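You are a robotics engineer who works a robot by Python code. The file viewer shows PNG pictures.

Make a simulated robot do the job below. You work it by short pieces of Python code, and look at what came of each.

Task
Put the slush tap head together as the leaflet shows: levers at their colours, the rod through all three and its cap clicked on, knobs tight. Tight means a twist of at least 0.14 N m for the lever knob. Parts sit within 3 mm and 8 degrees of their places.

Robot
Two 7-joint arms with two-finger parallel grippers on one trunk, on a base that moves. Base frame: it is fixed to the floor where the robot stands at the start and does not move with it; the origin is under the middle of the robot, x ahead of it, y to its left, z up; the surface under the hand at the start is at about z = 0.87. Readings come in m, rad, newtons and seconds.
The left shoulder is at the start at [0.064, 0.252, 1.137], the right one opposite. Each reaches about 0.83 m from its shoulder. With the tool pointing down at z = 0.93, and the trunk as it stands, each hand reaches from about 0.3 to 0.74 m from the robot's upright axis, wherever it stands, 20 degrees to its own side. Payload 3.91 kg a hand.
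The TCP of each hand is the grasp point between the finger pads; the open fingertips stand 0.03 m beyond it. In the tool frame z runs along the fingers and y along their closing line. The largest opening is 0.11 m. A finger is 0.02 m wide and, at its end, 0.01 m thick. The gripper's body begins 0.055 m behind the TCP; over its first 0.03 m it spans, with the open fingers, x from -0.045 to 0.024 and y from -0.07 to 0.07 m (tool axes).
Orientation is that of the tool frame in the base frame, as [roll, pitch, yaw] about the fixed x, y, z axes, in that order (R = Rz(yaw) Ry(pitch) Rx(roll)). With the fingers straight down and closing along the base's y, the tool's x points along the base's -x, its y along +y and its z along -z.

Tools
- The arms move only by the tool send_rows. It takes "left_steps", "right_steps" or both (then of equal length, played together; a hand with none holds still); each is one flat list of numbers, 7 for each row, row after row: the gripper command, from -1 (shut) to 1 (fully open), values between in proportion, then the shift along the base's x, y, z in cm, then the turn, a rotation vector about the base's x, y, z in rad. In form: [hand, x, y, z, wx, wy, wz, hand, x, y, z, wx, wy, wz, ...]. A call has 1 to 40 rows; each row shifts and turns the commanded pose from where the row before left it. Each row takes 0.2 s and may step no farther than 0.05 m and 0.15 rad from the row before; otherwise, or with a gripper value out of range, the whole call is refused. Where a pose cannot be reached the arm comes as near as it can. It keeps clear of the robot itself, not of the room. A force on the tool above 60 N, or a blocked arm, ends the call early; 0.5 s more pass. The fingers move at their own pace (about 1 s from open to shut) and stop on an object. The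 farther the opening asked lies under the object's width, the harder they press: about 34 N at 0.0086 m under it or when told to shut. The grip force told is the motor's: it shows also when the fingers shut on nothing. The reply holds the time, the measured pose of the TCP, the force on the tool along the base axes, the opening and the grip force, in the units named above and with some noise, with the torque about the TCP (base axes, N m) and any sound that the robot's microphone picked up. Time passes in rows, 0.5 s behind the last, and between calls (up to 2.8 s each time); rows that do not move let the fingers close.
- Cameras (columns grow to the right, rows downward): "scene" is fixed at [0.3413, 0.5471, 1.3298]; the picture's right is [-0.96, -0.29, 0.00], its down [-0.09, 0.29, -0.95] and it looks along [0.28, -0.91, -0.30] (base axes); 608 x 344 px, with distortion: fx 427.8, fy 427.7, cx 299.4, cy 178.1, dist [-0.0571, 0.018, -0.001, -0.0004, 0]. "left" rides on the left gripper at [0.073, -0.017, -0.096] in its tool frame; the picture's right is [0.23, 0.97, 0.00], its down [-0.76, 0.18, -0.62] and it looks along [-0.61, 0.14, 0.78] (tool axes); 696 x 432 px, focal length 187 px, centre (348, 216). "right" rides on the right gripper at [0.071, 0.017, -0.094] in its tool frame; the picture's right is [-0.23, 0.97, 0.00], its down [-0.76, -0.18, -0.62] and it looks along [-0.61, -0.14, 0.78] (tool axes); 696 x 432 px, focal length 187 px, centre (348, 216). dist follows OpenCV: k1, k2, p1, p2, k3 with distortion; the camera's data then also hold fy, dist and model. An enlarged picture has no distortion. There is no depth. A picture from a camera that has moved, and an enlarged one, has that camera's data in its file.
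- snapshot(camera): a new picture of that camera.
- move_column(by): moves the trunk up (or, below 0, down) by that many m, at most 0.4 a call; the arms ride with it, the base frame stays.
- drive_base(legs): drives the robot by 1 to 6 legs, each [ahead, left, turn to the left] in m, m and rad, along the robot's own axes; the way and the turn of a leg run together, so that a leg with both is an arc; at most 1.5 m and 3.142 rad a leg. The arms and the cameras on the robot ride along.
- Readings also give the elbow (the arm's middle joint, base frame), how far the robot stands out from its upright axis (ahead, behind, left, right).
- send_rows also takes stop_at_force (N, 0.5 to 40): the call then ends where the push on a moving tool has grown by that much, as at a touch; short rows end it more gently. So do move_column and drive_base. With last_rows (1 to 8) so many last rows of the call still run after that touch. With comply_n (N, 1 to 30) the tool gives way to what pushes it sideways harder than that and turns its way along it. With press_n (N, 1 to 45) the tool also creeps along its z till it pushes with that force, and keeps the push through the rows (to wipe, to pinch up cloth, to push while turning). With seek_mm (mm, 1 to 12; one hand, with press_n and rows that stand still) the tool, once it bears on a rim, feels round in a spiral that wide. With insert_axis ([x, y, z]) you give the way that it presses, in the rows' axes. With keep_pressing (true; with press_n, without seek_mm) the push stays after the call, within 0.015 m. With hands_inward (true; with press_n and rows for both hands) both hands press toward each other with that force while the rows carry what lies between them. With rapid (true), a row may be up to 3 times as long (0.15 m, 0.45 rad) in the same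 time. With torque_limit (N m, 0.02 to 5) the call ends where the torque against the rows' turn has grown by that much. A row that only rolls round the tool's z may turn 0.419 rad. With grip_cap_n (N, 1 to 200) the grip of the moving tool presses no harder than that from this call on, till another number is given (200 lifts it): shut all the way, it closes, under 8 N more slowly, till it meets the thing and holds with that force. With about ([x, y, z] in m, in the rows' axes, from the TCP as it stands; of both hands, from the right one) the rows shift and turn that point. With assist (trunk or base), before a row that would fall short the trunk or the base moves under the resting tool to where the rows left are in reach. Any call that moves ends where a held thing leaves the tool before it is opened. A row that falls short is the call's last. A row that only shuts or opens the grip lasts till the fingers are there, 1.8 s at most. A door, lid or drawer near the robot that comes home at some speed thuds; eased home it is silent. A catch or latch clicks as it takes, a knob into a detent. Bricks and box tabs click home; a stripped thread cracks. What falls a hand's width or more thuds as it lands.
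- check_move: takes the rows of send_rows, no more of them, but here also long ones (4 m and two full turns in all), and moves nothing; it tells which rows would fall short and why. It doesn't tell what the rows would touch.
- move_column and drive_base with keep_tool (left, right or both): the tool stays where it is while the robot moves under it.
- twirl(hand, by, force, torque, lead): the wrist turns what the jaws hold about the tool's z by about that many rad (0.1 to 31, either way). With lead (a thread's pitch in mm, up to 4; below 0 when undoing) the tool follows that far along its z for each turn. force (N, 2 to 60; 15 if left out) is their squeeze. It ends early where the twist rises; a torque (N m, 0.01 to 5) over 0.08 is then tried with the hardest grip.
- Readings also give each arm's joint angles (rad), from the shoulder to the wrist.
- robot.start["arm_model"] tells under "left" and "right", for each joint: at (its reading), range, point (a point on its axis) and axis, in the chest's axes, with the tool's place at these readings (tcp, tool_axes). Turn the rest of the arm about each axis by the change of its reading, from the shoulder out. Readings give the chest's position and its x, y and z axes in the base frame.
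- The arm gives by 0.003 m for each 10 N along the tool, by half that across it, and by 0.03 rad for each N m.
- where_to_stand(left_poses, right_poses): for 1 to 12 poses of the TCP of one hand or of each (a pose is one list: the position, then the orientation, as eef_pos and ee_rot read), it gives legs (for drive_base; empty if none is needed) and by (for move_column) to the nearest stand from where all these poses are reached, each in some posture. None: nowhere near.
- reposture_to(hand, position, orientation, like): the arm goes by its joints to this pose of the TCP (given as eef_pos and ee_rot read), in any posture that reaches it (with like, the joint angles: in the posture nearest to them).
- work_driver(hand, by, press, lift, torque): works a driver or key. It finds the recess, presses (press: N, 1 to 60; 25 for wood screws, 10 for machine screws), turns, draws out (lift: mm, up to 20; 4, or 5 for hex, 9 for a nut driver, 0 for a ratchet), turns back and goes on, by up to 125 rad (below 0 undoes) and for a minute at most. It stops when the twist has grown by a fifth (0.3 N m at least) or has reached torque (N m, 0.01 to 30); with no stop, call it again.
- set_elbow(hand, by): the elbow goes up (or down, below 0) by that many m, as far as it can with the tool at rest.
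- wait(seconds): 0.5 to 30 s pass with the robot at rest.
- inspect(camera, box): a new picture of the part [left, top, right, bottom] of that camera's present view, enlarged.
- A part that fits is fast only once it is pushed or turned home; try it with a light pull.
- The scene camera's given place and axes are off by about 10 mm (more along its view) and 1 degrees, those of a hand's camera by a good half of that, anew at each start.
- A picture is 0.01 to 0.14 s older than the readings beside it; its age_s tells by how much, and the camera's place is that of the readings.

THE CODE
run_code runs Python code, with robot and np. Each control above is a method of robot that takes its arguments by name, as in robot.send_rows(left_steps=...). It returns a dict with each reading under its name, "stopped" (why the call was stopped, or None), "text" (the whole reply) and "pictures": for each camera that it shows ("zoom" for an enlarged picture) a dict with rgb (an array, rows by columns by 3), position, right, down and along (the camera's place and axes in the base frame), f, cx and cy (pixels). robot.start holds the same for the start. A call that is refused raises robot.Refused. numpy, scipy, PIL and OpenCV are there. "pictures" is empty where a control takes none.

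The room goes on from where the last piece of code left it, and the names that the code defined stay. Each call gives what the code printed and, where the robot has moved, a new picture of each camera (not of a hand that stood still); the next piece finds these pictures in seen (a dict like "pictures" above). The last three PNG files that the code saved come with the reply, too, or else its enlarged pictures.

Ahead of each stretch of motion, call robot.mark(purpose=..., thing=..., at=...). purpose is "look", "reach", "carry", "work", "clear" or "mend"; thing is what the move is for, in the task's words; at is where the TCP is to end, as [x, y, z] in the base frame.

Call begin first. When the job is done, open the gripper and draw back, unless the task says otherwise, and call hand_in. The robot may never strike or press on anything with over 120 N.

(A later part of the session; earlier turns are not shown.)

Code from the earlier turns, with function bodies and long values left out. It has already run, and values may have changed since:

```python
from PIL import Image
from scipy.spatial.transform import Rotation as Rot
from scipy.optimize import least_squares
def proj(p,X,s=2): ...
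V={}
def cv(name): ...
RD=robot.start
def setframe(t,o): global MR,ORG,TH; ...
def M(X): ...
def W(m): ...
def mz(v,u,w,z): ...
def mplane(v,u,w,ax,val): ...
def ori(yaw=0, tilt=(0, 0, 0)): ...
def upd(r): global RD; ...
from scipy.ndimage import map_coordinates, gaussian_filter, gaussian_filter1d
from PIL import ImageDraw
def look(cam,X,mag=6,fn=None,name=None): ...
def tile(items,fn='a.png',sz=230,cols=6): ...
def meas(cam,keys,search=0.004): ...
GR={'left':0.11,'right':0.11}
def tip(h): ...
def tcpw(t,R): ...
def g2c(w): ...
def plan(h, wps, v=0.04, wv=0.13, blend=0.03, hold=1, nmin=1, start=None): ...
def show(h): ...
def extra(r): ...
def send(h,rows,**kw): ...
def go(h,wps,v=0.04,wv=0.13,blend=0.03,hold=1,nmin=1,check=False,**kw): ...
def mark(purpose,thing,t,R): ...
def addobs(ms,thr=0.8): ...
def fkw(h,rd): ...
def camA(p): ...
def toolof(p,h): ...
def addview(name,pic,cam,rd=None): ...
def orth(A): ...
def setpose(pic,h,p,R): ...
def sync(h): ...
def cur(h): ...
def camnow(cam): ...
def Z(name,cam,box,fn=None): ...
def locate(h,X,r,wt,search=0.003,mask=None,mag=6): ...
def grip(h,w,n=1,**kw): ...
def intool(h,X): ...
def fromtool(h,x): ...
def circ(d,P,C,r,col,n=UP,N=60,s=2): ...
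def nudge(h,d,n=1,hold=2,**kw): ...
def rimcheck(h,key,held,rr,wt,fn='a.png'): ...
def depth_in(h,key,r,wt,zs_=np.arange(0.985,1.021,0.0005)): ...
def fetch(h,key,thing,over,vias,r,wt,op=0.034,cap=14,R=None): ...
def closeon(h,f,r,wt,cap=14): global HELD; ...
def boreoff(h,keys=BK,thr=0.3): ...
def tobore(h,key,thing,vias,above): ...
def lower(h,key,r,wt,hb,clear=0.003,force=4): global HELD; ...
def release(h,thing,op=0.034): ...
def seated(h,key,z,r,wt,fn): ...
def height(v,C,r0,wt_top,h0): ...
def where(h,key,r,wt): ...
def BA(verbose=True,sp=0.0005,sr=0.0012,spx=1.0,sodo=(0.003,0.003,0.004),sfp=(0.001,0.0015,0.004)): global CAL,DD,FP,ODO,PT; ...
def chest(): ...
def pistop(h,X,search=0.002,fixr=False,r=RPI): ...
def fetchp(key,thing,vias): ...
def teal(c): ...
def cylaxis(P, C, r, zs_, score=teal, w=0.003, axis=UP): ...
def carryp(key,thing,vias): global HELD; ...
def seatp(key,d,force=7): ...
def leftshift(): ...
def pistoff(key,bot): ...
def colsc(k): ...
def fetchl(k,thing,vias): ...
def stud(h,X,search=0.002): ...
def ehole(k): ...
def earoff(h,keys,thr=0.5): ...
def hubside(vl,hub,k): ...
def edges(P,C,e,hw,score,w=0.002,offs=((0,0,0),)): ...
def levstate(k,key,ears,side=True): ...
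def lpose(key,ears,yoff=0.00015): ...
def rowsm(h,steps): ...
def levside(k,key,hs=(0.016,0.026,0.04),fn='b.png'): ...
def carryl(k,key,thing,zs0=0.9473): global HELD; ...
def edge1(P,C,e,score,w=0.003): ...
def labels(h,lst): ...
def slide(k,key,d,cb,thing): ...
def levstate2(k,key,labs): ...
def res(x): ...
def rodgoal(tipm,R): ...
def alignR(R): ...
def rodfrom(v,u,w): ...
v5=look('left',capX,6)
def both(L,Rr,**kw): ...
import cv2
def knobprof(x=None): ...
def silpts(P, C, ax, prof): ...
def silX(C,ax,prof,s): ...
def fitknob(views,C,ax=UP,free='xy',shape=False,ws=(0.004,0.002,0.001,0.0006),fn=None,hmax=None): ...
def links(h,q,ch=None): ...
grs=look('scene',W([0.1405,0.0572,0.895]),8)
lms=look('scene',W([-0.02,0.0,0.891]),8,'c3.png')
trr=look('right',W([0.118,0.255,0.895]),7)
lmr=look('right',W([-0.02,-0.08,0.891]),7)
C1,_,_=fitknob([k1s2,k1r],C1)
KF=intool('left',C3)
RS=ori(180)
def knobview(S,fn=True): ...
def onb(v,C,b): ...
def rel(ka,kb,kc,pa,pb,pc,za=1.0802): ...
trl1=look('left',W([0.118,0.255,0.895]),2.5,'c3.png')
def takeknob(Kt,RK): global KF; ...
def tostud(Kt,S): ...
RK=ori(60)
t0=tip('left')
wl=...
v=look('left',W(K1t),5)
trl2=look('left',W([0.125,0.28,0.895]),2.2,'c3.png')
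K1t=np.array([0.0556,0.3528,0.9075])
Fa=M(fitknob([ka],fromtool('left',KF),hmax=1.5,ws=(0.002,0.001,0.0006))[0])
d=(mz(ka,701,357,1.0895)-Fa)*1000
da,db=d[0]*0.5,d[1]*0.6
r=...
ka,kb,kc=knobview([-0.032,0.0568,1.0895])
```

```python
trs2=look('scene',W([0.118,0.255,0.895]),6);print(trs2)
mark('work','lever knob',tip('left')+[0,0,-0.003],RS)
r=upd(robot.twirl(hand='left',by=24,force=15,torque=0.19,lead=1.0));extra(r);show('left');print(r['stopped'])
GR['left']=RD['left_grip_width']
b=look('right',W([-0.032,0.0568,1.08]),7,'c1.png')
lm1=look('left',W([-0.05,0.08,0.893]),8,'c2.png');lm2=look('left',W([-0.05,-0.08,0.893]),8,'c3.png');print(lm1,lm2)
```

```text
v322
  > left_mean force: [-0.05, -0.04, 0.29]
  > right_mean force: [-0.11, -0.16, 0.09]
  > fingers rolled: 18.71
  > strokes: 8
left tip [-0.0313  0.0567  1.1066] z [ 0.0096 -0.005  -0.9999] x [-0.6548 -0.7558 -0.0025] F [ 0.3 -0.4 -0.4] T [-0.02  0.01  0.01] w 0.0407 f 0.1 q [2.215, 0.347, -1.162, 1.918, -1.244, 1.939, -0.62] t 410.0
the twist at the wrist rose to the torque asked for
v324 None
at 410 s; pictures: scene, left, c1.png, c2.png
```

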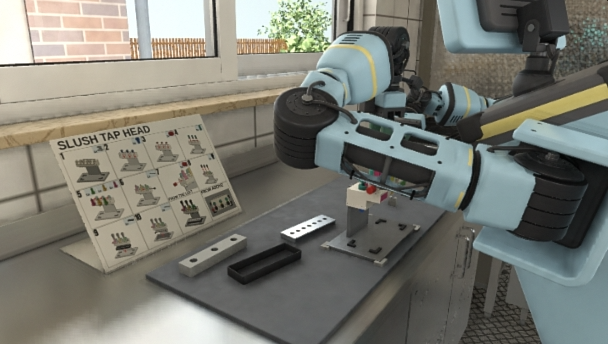

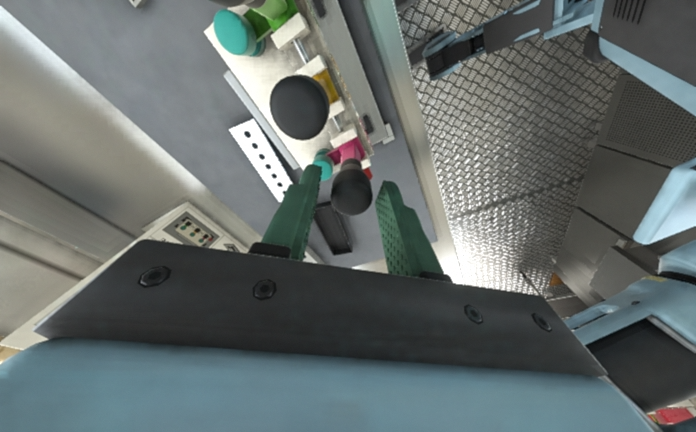

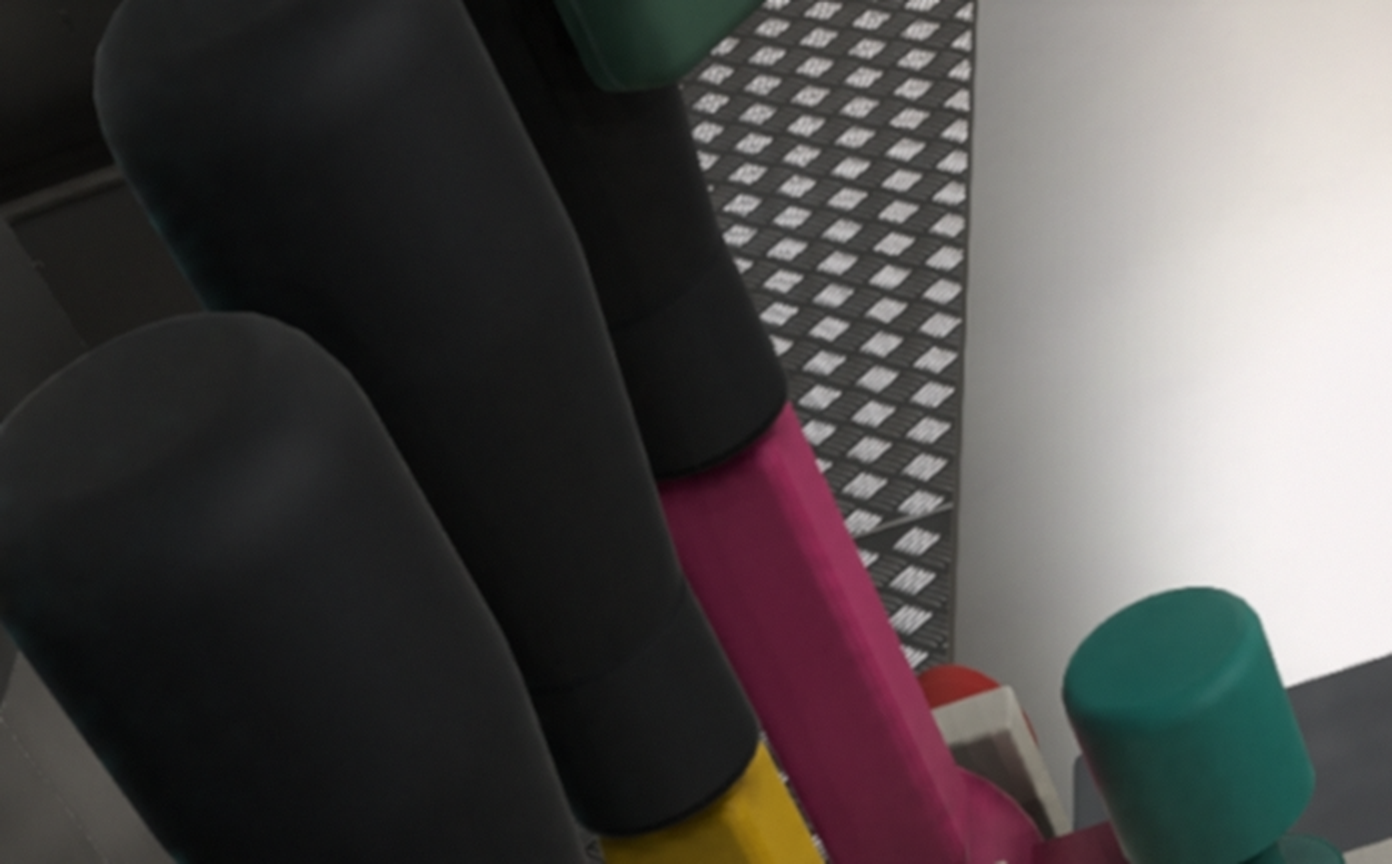

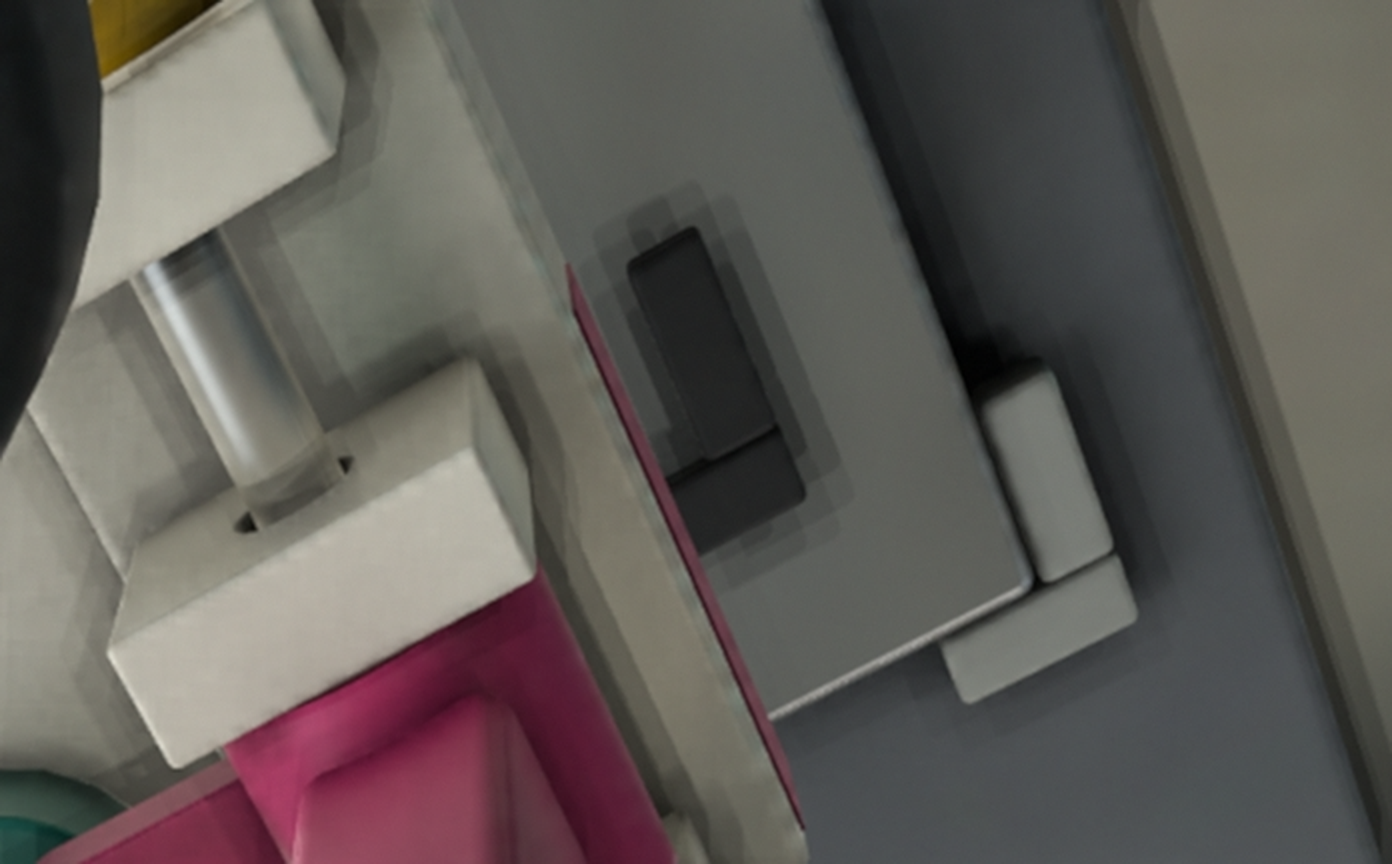

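```python
def prism(poly,z0,z1,n=8):
    poly=np.array(poly,float);Q=np.roll(poly,-1,0);pts=[]
    for p,q,m in zip(poly,Q,(n if np.ndim(n) else [n]*len(poly))):
        t=(np.arange(m)+0.5)/m
        for z in(z0,z1): pts.append(np.c_[p+(q-p)*t[:,None],np.full(m,z)])
        pts.append(np.c_[np.tile(p,(3,1)),z0+(z1-z0)*np.array([0.3,0.5,0.7])])
    return np.vstack([np.c_[poly,np.full(len(poly),z0)],np.c_[poly,np.full(len(poly),z1)]]),np.vstack(pts)
def rrect(L,Wd,r):
    P=[];n=[]
    for i,(sa,sb) in enumerate(((1,1),(-1,1),(-1,-1),(1,-1))):
        for k in range(4):
            a=np.pi/2*(i+k/3);P.append([sa*(Wd/2-r)+r*np.cos(a),sb*(L/2-r)+r*np.sin(a)]);n.append(1 if k<3 else (14 if i%2==0 else 36))
    return np.array(P),n
def place(pcs,c,rv):
    Rm=Rot.from_rotvec(rv).as_matrix();return [(v@Rm.T+c,p@Rm.T+c) for v,p in pcs]
def traym(x): # a,b,z(bottom), rx,ry,rz, L,W,H
    P,n=rrect(x[6],x[7],0.004);return place([prism(P,0.0003,x[8]-0.0003,n)],x[:3],x[3:6])
def marksm(x): # a,b,z,rz,ha,hb,w,l,h
    ha,hb,w,l,h=x[4:9];out=[]
    for sa in(1,-1):
        for sb in(1,-1):
            for (a0,a1,b0,b1) in((ha+w-l,ha+w,hb,hb+w),(ha,ha+w,hb+w-l,hb+w)):
                out.append(prism(np.array([[a0,b0],[a1,b0],[a1,b1],[a0,b1]])*[sa,sb],0.0002,h-0.0002,5))
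    return place(out,x[:3],[0,0,x[3]])
def Wm(X): return np.array([W(p) for p in X]) if False else (np.array(X)@MR.T+W([0,0,0]))
def fitsil(views,model,x0,sig,ws=(0.003,0.0015,0.0008),fn=None,pol=(1,0.3),mask=None,quiet=False):
    x0=np.array(x0,float);sig=np.array(sig,float)+1e-9;x=x0.copy()
    Ps=[cv(v) for v in views];ims=[gaussian_filter(np.log(P['rgb'].astype(float).mean(2)+20),0.8) for P in Ps]
    def sel(P,x):
        pcs=model(x);H,Wd=P['rgb'].shape[:2];S=3;m=np.zeros((H*S,Wd*S),np.uint8)
        for v,p in pcs:
            if ((Wm(v)-P['position'])@P['along']).min()>0.005: cv2.fillConvexPoly(m,cv2.convexHull(np.round((proj(P,Wm(v),S)-0.5)*16).astype(np.int32)),1,shift=4)
        dt=cv2.distanceTransform(m,cv2.DIST_L2,5);gy,gx=np.gradient(gaussian_filter(m.astype(float),4))
        X=np.vstack([p for v,p in pcs]);uv=proj(P,Wm(X),S)
        ok=(uv[:,0]>20)&(uv[:,0]<Wd*S-20)&(uv[:,1]>20)&(uv[:,1]<H*S-20)&(map_coordinates(dt,[uv[:,1]-0.5,uv[:,0]-0.5],order=1,mode='nearest')<2.0)
        if mask is not None: ok&=mask(X)
        idx=np.where(ok)[0];iu=uv[idx].astype(int);n=-np.c_[gx[iu[:,1],iu[:,0]],gy[iu[:,1],iu[:,0]]]
        return idx,n/(np.linalg.norm(n,axis=1,keepdims=True)+1e-12),Wm(X[idx])
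    for w in ws:
        dat=[]
        for P,im in zip(Ps,ims):
            idx,n,X=sel(P,x)
            if len(idx)==0: continue
            uv=proj(P,X,1);sc=np.linalg.norm(proj(P,X+1e-3*P['right'],1)-uv,axis=1)*1e3*0.8
            ts=np.linspace(-w,w,41);q=uv[:,None]+n[:,None]*(ts[None,:,None]*sc[:,None,None])
            g=gaussian_filter1d(map_coordinates(im,[q[...,1]-0.5,q[...,0]-0.5],order=1,mode='nearest'),1.5,axis=1,order=1,mode='nearest');g=np.maximum(pol[0]*g,-pol[1]*g)
            mx=g.max(1,keepdims=True);wg=np.clip(g-0.6*mx,0,None)+1e-12;t=(wg*ts).sum(1)/wg.sum(1)
            ok=(mx[:,0]>0.25*np.percentile(mx,70))&(np.abs(t)<0.85*w)
            dat.append((P,idx[ok],n[ok],(uv+n*(t*sc)[:,None])[ok],sc[ok]))
        def res(y):
            X=Wm(np.vstack([p for v,p in model(x0+y*sig)]))
            return np.r_[np.concatenate([((proj(P,X[i],1)-e)*n).sum(1)/sc/max(0.0002,w/6) for P,i,n,e,sc in dat]),np.repeat(y,9)/3]
        sol=least_squares(res,(x-x0)/sig,loss='cauchy');x=x0+sol.x*sig
    if not quiet: print(' fit',np.round(x,4).tolist(),'inl %.2f'%(np.abs(sol.fun[:-9*len(x)])<2).mean())
    if fn:
        T=[]
        for P in Ps:
            im=Image.fromarray(P['rgb']).convert('RGB');d=ImageDraw.Draw(im)
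            for u,v in proj(P,sel(P,x)[2],1): d.ellipse([u-1,v-1,u+0.5,v+0.5],fill=(255,255,0))
            T.append(im)
        out=Image.new('RGB',(696*min(2,len(T)),432*((len(T)+1)//2)))
        for i,t in enumerate(T): out.paste(t,(i%2*696,i//2*432))
        out.save(fn)
    return x
cs=[mz(trs2,*p,0.9015) for p in ((138,412),(338,535),(1042,212),(838,117))];print(np.round(cs,4))
c=np.mean(cs,0)
TX=fitsil([trs2,trl1,trl2,trr],traym,[c[0],c[1],0.8815,0,0,np.radians(-11),0.158,0.058,0.020],[.01,.01,.0005,0,0,.1,.005,.005,.002],ws=(0.005,0.003,0.0015,0.0008),fn='c1.png')
cs=[mz(lms,*p,0.895) for p in ((637,88),(985,180),(553,573),(187,466))];print(np.round(cs,4))
c=np.mean(cs,0)
MX=fitsil([lms,lmr,lm1,v5],marksm,[c[0],c[1],0.891,0,0.0305,0.080,0.007,0.022,0.004],[.01,.01,.002,.02,.003,.003,.002,.003,.002],fn='c2.png')
```

```text
[[0.1596 0.3286 0.9015]
 [0.1062 0.339  0.9015]
 [0.0763 0.1827 0.9015]
 [0.1291 0.1728 0.9015]]
 fit [0.1193, 0.2553, 0.8809, 0.0, 0.0, -0.1938, 0.155, 0.0526, 0.0205] inl 0.89
[[ 0.0116 -0.0831  0.895 ]
 [-0.0483 -0.0806  0.895 ]
 [-0.049   0.0808  0.895 ]
 [ 0.0078  0.0804  0.895 ]]
 fit [-0.02, -0.0005, 0.8922, 0.0055, 0.0296, 0.0781, 0.0077, 0.0199, 0.0044] inl 0.64
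at 410 s; pictures: c1.png, c2.png
```

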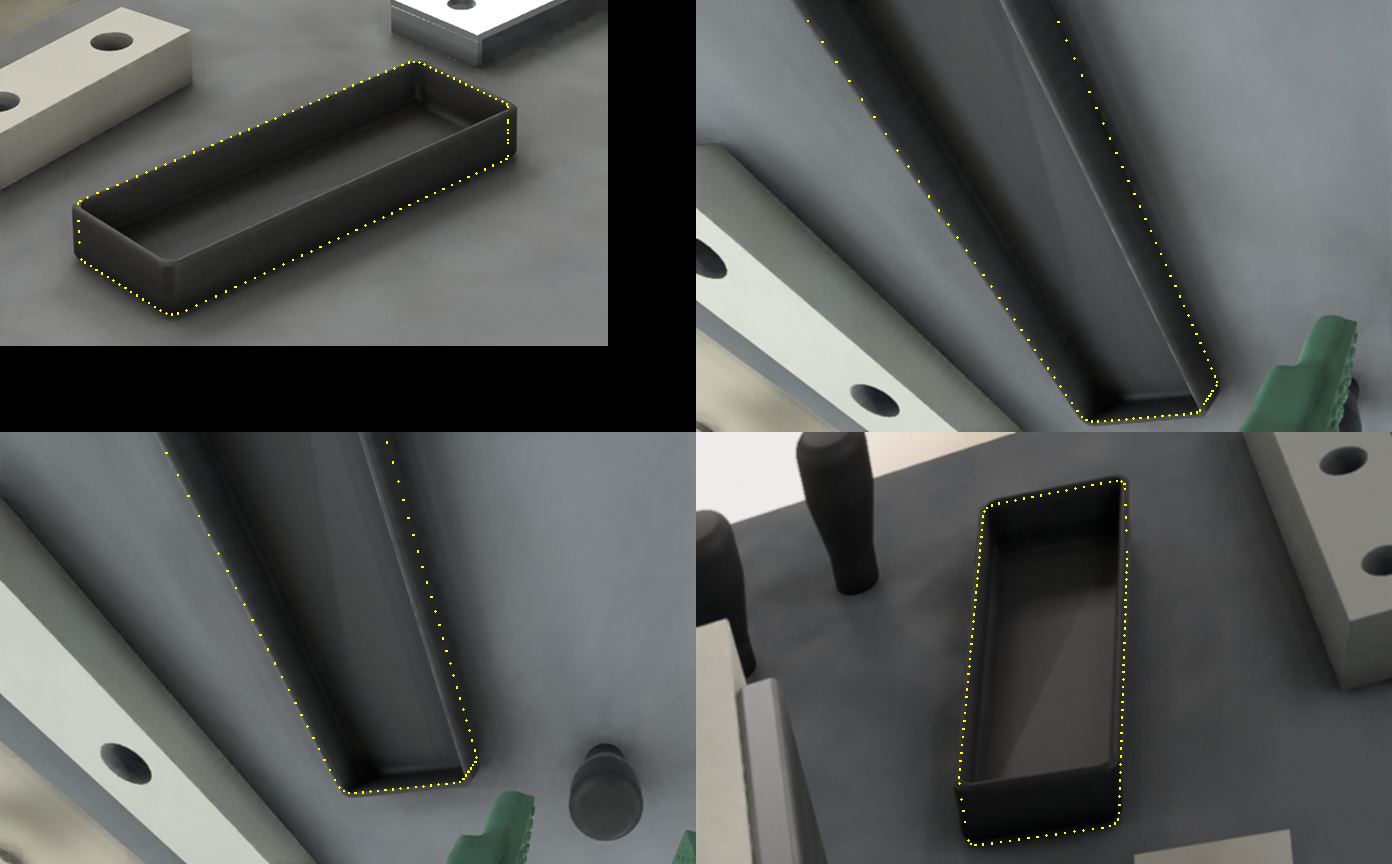

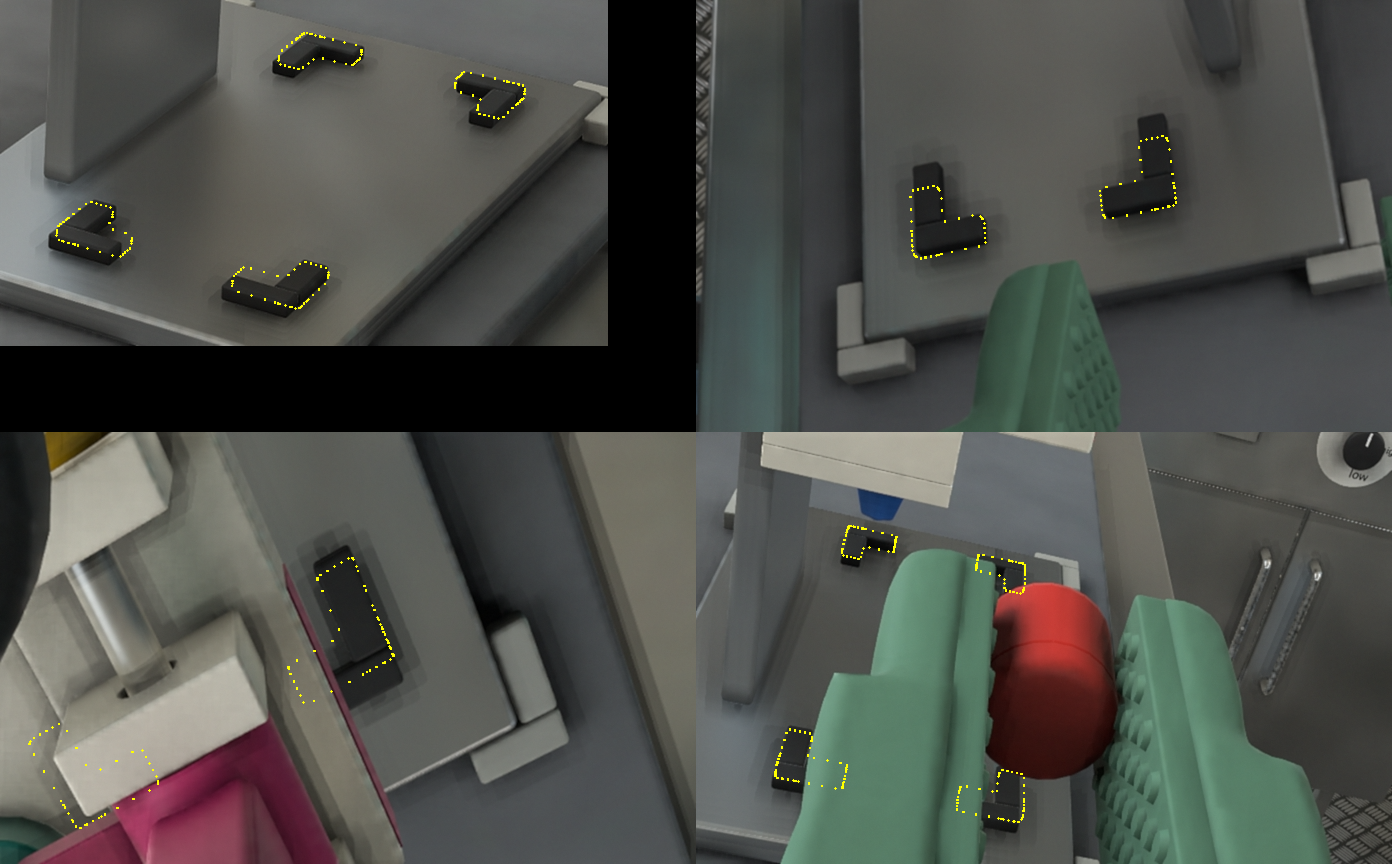

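```python
def marksm(x): # a,b,z,rz,ha,hb,w,l,h,l2
    ha,hb,w,l,h,l2=x[4:10];out=[]
    for sa in(1,-1):
        for sb in(1,-1):
            for (a0,a1,b0,b1) in((ha+w-l,ha+w,hb,hb+w),(ha,ha+w,hb-l2,hb+w)):
                out.append(prism(np.array([[a0,b0],[a1,b0],[a1,b1],[a0,b1]])*[sa,sb],0.0002,h-0.0002,5))
    return place(out,x[:3],[0,0,x[3]])
MX=fitsil([lms,lmr,lm1,v5],marksm,[-0.020,0.0018,0.8915,0,0.0296,0.0815,0.007,0.020,0.004,0.02],[.01,.01,.002,.02,.003,.003,.002,.003,.002,.005],fn='c2.png',pol=(1,0))
TX=fitsil([trs2,trl1,trl2,trr],traym,[0.1185,0.256,0.8815,0,0,-0.194,0.160,0.056,0.020],[.01,.01,.0005,0,0,.1,.005,.005,.002],ws=(0.0012,0.0008),fn='c1.png',pol=(1,0.5))
Image.fromarray(V[grs]['pic']['rgb']).resize((1216,692),Image.LANCZOS).save('c3.png')
```

```text
fit [-0.0196, 0.0023, 0.8916, 0.0015, 0.0293, 0.0807, 0.0073, 0.0192, 0.0046, 0.0201] inl 0.73
 fit [0.1183, 0.2563, 0.8805, -0.0, 0.0, -0.1949, 0.1574, 0.0548, 0.0209] inl 0.82
at 410 s; pictures: c2.png, c1.png, c3.png
```

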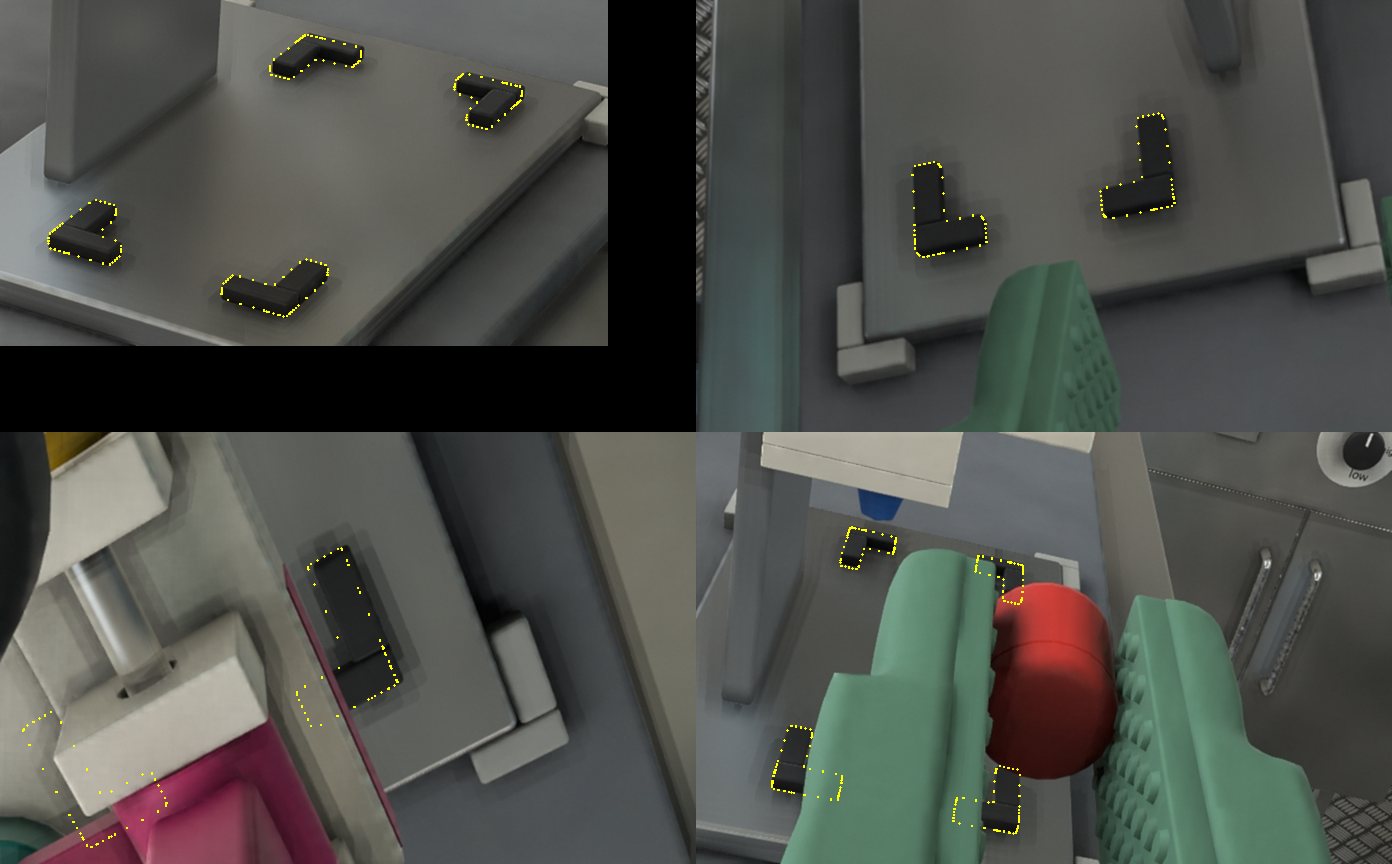

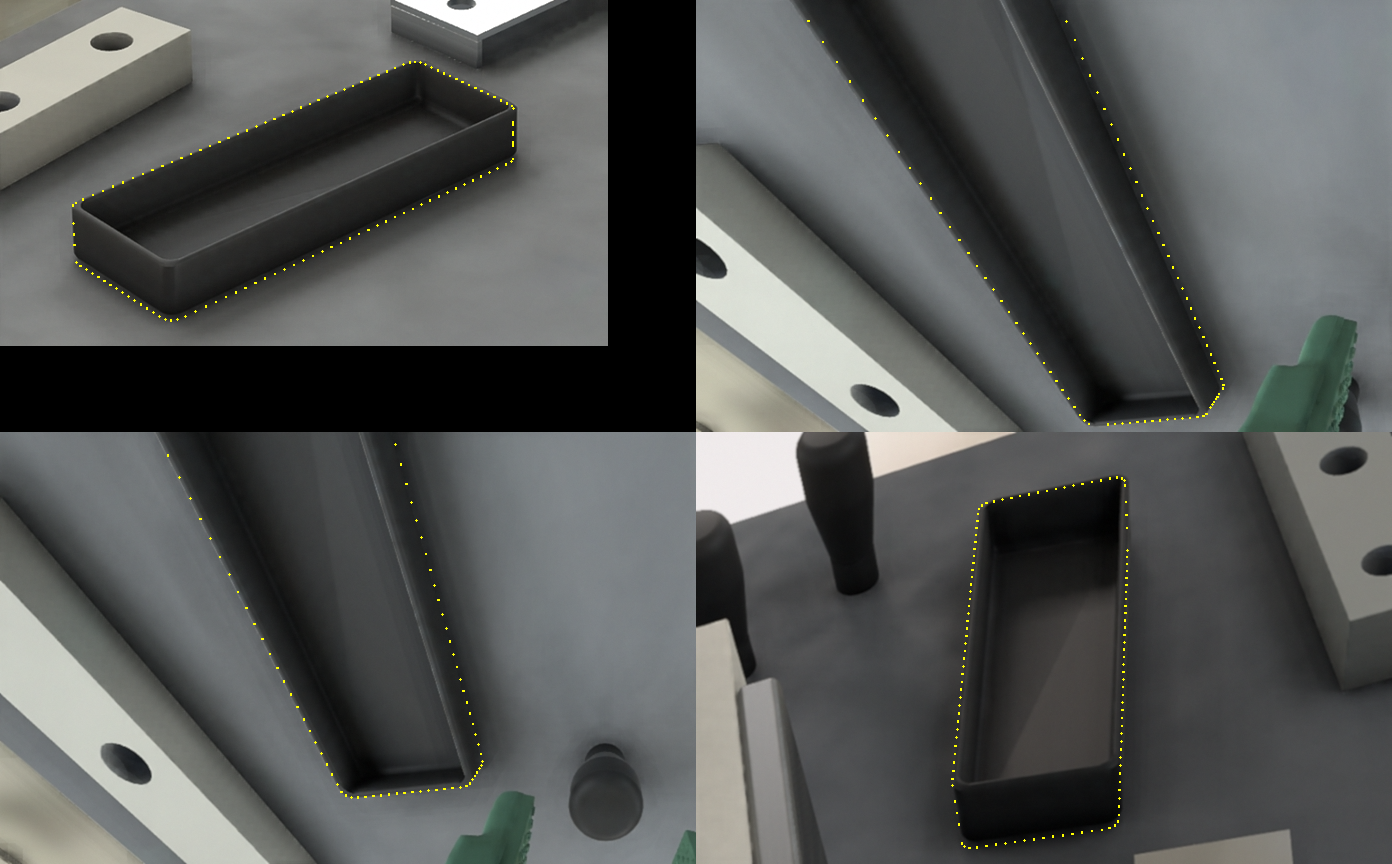

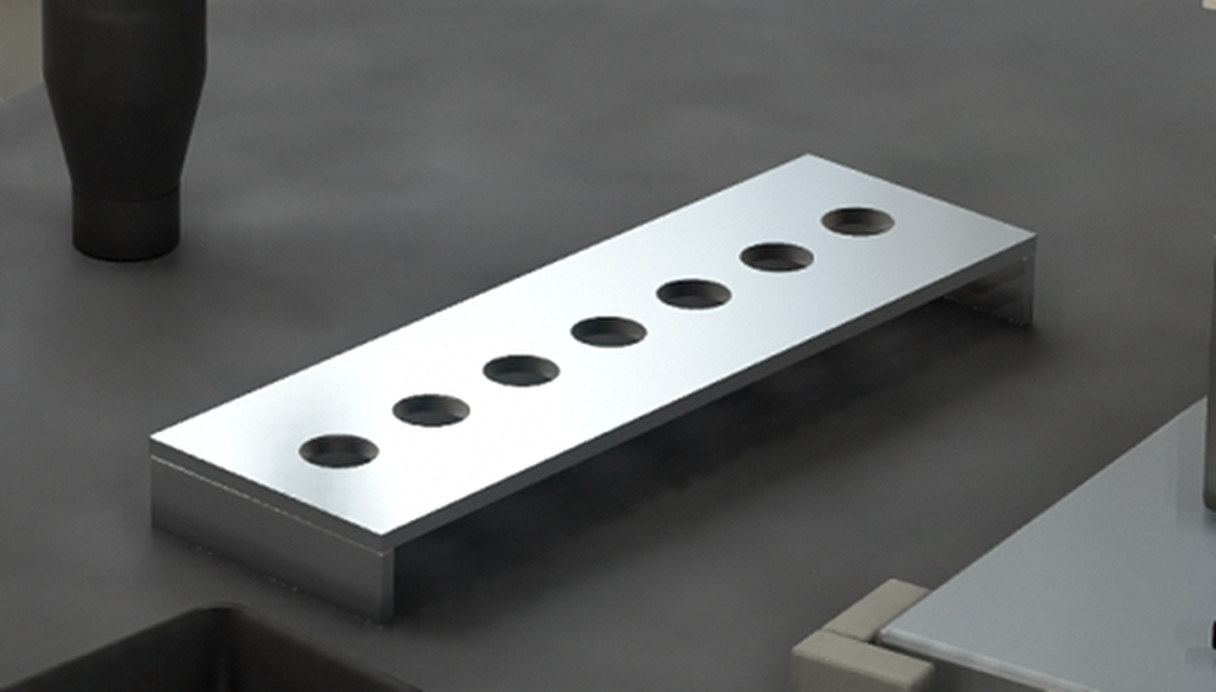

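```python
gc=np.array([mz(grs,*p,0.8968) for p in ((150,437),(385,535),(1036,235),(808,153))]);print(np.round(gc,4),gc.mean(0),np.linalg.norm(np.diff(np.vstack([gc,gc[:1]]),axis=0),axis=1))
wb=look('scene',W([0.22,0.28,0.9]),6,'c1.png')
p,R=cur('left')
hc=look('right',fromtool('left',[0.04,0,-0.08]),1.6,'c2.png')
hs=look('scene',fromtool('left',[0.03,0,-0.08]),4,'c3.png');print(wb,hc,hs)
print([k for k in V if not k.startswith('v')])
```

```text
[[ 0.1758  0.1281  0.8968]
 [ 0.128   0.1354  0.8968]
 [ 0.1054 -0.0143  0.8968]
 [ 0.1532 -0.0224  0.8968]] [0.1406 0.0567 0.8968] [0.0484 0.1514 0.0485 0.1523]
v325 None v326
['a', 'b', 'c', 'd', 'e', 'f', 'g', 'h', 'i', 'r1', 'r2', 'r3', 'l1', 'l2', 'l3', 'rf', 'lf', 's1', 's2', 's3', 'lb', 'rb', 'sb', 'lf2', 'ears1', 'ears2', 'hc', 'trayL', 'earL0', 'levS', 'rr1', 'rr2', 'levT1', 'levT2', 'side1', 'rodA', 'rodB', 'rodC']
at 410 s; pictures: c1.png, c3.png
```

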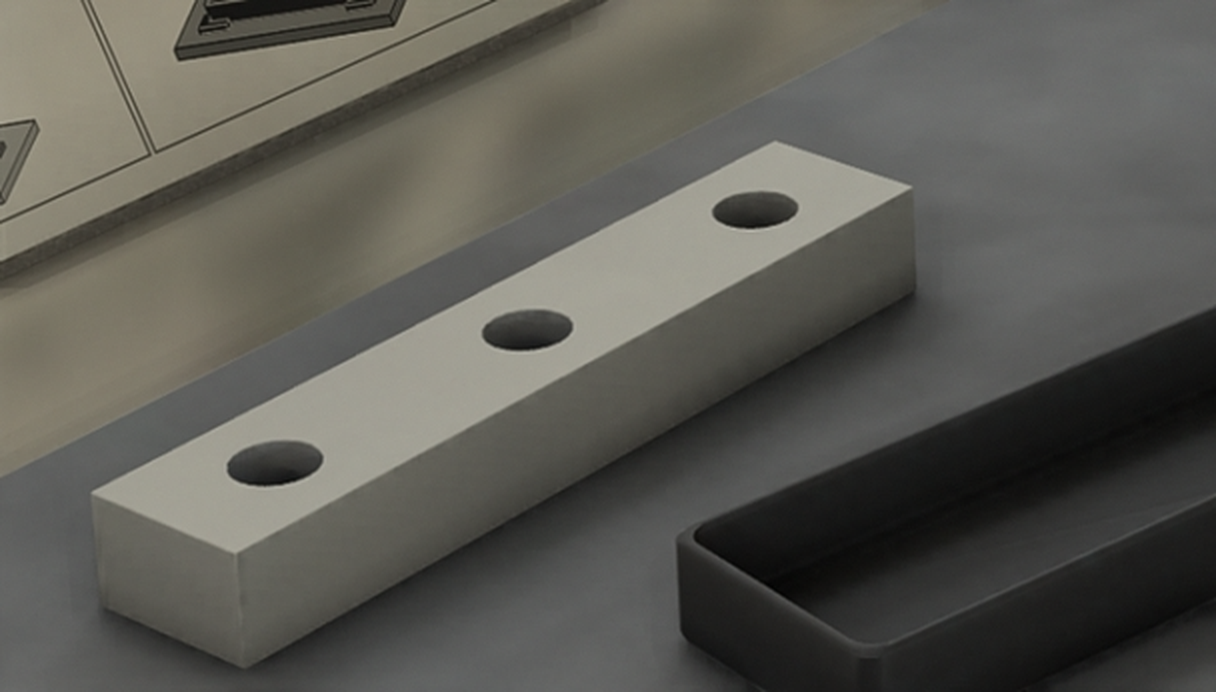

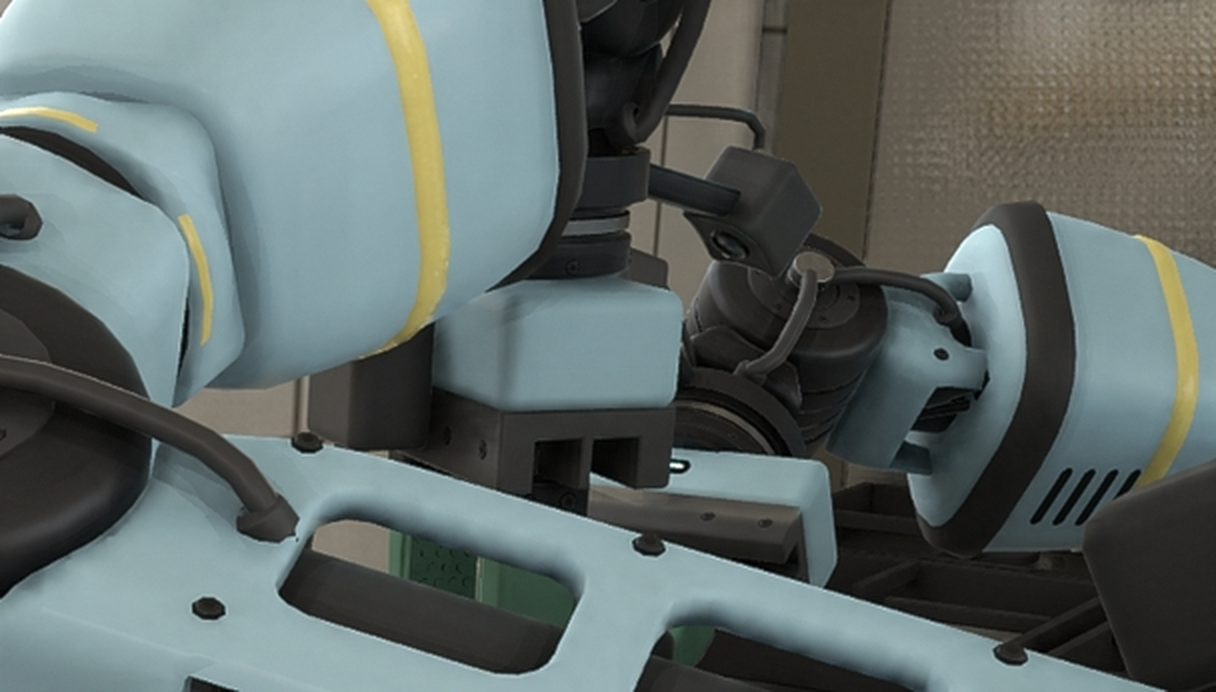

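```python
b0=mz(wb,245,668,0.8815);zt=mplane(wb,238,553,1,b0[1])[2];print(b0,zt)
WB=np.array([mz(wb,*p,zt) for p in ((238,553),(92,493),(776,141),(912,186))]);print(np.round(WB,4))
def boxpts(lo,hi,st=0.005):
    g=[np.linspace(l,h,max(2,int(np.ceil((h-l)/st))+1)) for l,h in zip(lo,hi)];X=np.stack(np.meshgrid(*g,indexing='ij'),-1).reshape(-1,3)
    return X[((X==np.array(lo))|(X==np.array(hi))).any(1)]
def handpts(w):
    out={}
    f=[]
    for s in(-1,1):
        f.append(boxpts([-0.010,w/2,0.010],[0.012,w/2+0.010,0.030],0.003)*[1,s,1]);f.append(boxpts([-0.011,w/2,-0.055],[0.013,w/2+0.016,0.010])*[1,s,1])
    out['fingers']=np.vstack(f)
    out['body']=boxpts([-0.045,-0.07,-0.11],[0.026,0.07,-0.055])
    Rc=np.array([[0.23,0.97,0],[-0.76,0.18,-0.62],[-0.61,0.14,0.78]])
    out['cam']=boxpts([-0.016,-0.016,-0.032],[0.016,0.016,0.003])@Rc+[0.073,-0.017,-0.096]
    a=np.linspace(0,2*np.pi,24);out['wrist']=np.vstack([np.c_[r*np.cos(a),r*np.sin(a),np.full(24,z)] for z,r in((-0.12,0.04),(-0.14,0.05),(-0.165,0.065),(-0.19,0.07),(-0.22,0.065))])
    return out
ywb=np.arctan2(*(WB[0]-WB[3])[[1,0]])-np.pi/2
OB={'block':([0.0055,0.002,1.0017],[0.0235,0.074,0.020],0),'ledge':([-0.0335,0.002,1.025],[0.0155,0.074,0.021],0),'cap':([-0.032,0.085,1.034],[0.009,0.01,0.009],0),
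    'nozzle':([0.0003,0.002,0.976],[0.007,0.062,0.007],0),'levers':([-0.032,0.002,1.087],[0.014,0.069,0.042],0),'pistons':([0,0.002,1.037],[0.011,0.066,0.017],0),
    'column':([0.034,0.002,0.95],[0.005,0.046,0.072],0),'mat':([0.1,0,0.83],[0.5,0.8,0.0515],0),'plate':([-0.01,0.002,0.886],[0.066,0.11,0.0056],0),
    'white':([*WB.mean(0)[:2],(zt+0.8815)/2],[np.linalg.norm(WB[0]-WB[1])/2,np.linalg.norm(WB[0]-WB[3])/2,(zt-0.8815)/2],ywb)}
def clear(t,R,w,extra_=None,thr=0.03):
    Rm=MR.T@R;out=[]
    hp=handpts(w)
    if extra_ is not None: hp['load']=extra_
    for k,X in hp.items():
        Y=(X-[0,0,0.03])@Rm.T+t
        for o,(c,h,yw) in OB.items():
            q=np.abs((Y-c)@Rot.from_euler('z',yw).as_matrix())-h;d=(np.linalg.norm(np.clip(q,0,None),axis=1)+np.minimum(q.max(1),0)).min()
            if d<thr: out.append((round(d*1000),k,o))
    return sorted(out)
def rz(a): return Rot.from_euler('z',a).as_matrix()
def oriT(side,th,yaw=0): return MR@rz(yaw)@MR.T@ori(side,(-th,0,0))
for side in(90,270):
  for th in(45,50,55,60):
    print('---',side,th)
    for nm,c,yw,s,zc,w in(('traypick',[0.1187,0.256],-0.1946,0.06,0.887,0.075),('trayput',[-0.0198,0.002],0,0.06,0.897+0.008,0.055),('gratepick',[0.1406,0.057],-0.152,0.063,0.888,0.066),('grateput',[-0.0198,0.002],0,0.063,0.913+0.012,0.048)):
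        t=np.r_[c,zc+0.01*np.sin(np.radians(th))]+rz(yw)@[0,s,0]
        print(nm,clear(t,oriT(side,th,yw),w,thr=0.02))
```

```text
[0.213  0.3755 0.8815] 0.9032825447454544
[[0.2124 0.3755 0.9033]
 [0.248  0.3758 0.9033]
 [0.2484 0.2057 0.9033]
 [0.2133 0.2058 0.9033]]
--- 90 45
traypick [(6, 'fingers', 'mat')]
trayput [(10, 'cam', 'ledge'), (10, 'cam', 'levers'), (11, 'cam', 'cap'), (13, 'fingers', 'column'), (13, 'fingers', 'plate'), (14, 'cam', 'pistons')]
gratepick [(7, 'fingers', 'mat')]
grateput [(13, 'cam', 'levers'), (14, 'fingers', 'block'), (14, 'fingers', 'nozzle'), (17, 'fingers', 'column'), (19, 'body', 'cap')]
--- 90 50
traypick [(6, 'fingers', 'mat')]
trayput [(11, 'cam', 'cap'), (13, 'fingers', 'column'), (13, 'fingers', 'plate'), (18, 'cam', 'ledge')]
gratepick [(7, 'fingers', 'mat'), (13, 'body', 'white')]
grateput [(16, 'fingers', 'nozzle'), (17, 'fingers', 'block'), (17, 'fingers', 'column')]
--- 90 55
traypick [(6, 'fingers', 'mat'), (18, 'body', 'white')]
trayput [(13, 'fingers', 'column'), (13, 'fingers', 'plate'), (14, 'cam', 'cap')]
gratepick [(5, 'body', 'white'), (7, 'fingers', 'mat')]
grateput [(17, 'fingers', 'nozzle'), (18, 'fingers', 'column')]
--- 90 60
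traypick [(6, 'fingers', 'mat'), (15, 'body', 'white'), (18, 'body', 'mat')]
trayput [(13, 'fingers', 'plate'), (14, 'fingers', 'column')]
gratepick [(-1, 'body', 'white'), (7, 'fingers', 'mat'), (19, 'body', 'mat')]
grateput [(18, 'fingers', 'column'), (18, 'fingers', 'nozzle')]
--- 270 45
traypick [(4, 'fingers', 'mat')]
trayput [(12, 'body', 'cap'), (12, 'fingers', 'plate'), (13, 'fingers', 'column'), (14, 'body', 'block'), (14, 'body', 'ledge')]
gratepick [(5, 'fingers', 'mat')]
grateput [(1, 'body', 'cap'), (16, 'fingers', 'block'), (16, 'fingers', 'nozzle'), (17, 'body', 'block'), (17, 'body', 'ledge'), (18, 'fingers', 'column')]
--- 270 50
traypick [(4, 'fingers', 'mat'), (20, 'cam', 'mat')]
trayput [(12, 'fingers', 'plate'), (14, 'fingers', 'column')]
gratepick [(5, 'fingers', 'mat')]
grateput [(7, 'body', 'cap'), (18, 'fingers', 'column'), (18, 'fingers', 'nozzle'), (19, 'fingers', 'block')]
--- 270 55
traypick [(4, 'fingers', 'mat'), (6, 'cam', 'mat')]
trayput [(12, 'fingers', 'plate'), (14, 'fingers', 'column')]
gratepick [(5, 'fingers', 'mat'), (7, 'cam', 'mat')]
grateput [(15, 'body', 'cap'), (19, 'fingers', 'column'), (19, 'fingers', 'nozzle')]
--- 270 60
traypick [(-9, 'cam', 'mat'), (4, 'fingers', 'mat'), (16, 'body', 'white')]
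trayput [(9, 'cam', 'mat'), (12, 'fingers', 'plate'), (14, 'fingers', 'column')]
gratepick [(-8, 'cam', 'mat'), (5, 'fingers', 'mat'), (16, 'body', 'white')]
grateput [(19, 'fingers', 'column')]
at 410 s; pictures: none, as the robot has not moved
```

```python
TC=np.array([0.1187,0.256]);TY=-0.1946;TH_T=53;ST=0.062
RTR=oriT(90,TH_T,TY)
Tt=np.r_[TC,0.8895+0.01*np.sin(np.radians(TH_T))]+rz(TY)@[0,ST,0];print(Tt,clear(Tt,RTR,0.075))
t0=tip('left')
wl=[(t0+[0,0,0.032],None,0.042),(t0+[0.01,0.035,0.05],ori(52,(-3,0,0)),0.05),([0.07,0.22,1.08],oriT(80,28,TY),0.075),(Tt+[0,0.005,0.07],RTR,0.075),(Tt+[0,0,0.035],RTR,0.075)]
c=go('left',wl,check=True,blend=0.02)
assert 'every row' in c['text']
mark('reach','drip tray',Tt+[0,0,0.035],RTR)
go('left',wl,hold=3,blend=0.02)
ta=look('left',W(np.r_[TC+[0.006,0.03],0.895]),2.5);tb=look('scene',W([0.118,0.255,0.895]),6);tc=look('right',W([0.118,0.255,0.895]),7)
Image.fromarray(V[ta]['pic']['rgb']).resize((1392,864),Image.LANCZOS).save('c1.png');print(ta,tb,tc)
vs=look('scene',W([-0.032,0.0,1.07]),6,'c2.png')
```

```text
[0.1307 0.3168 0.8975] [(8, 'fingers', 'mat'), (22, 'body', 'white'), (24, 'fingers', 'white')]
14 rows; every row is in reach
  > left_mean force: [0.15, -0.41, 0.07]
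  > right_mean force: [0.12, -0.06, 0.01]
  > left joints allow a turn about the tool's z of: [1.396, -4.887]
left tip [0.1309 0.317  0.9314] z [-0.1531 -0.7831 -0.6028] x [-0.1158 -0.5916  0.7979] F [-0.6  0.6 -0.4] T [ 0.01 -0.01  0.02] w 0.0751 f 0.0 q [1.737, 0.969, -1.288, 1.159, -0.815, 1.566, -1.614] t 413.3
v327 v328 v329
at 413 s; pictures: scene, left, c1.png, c2.png
```

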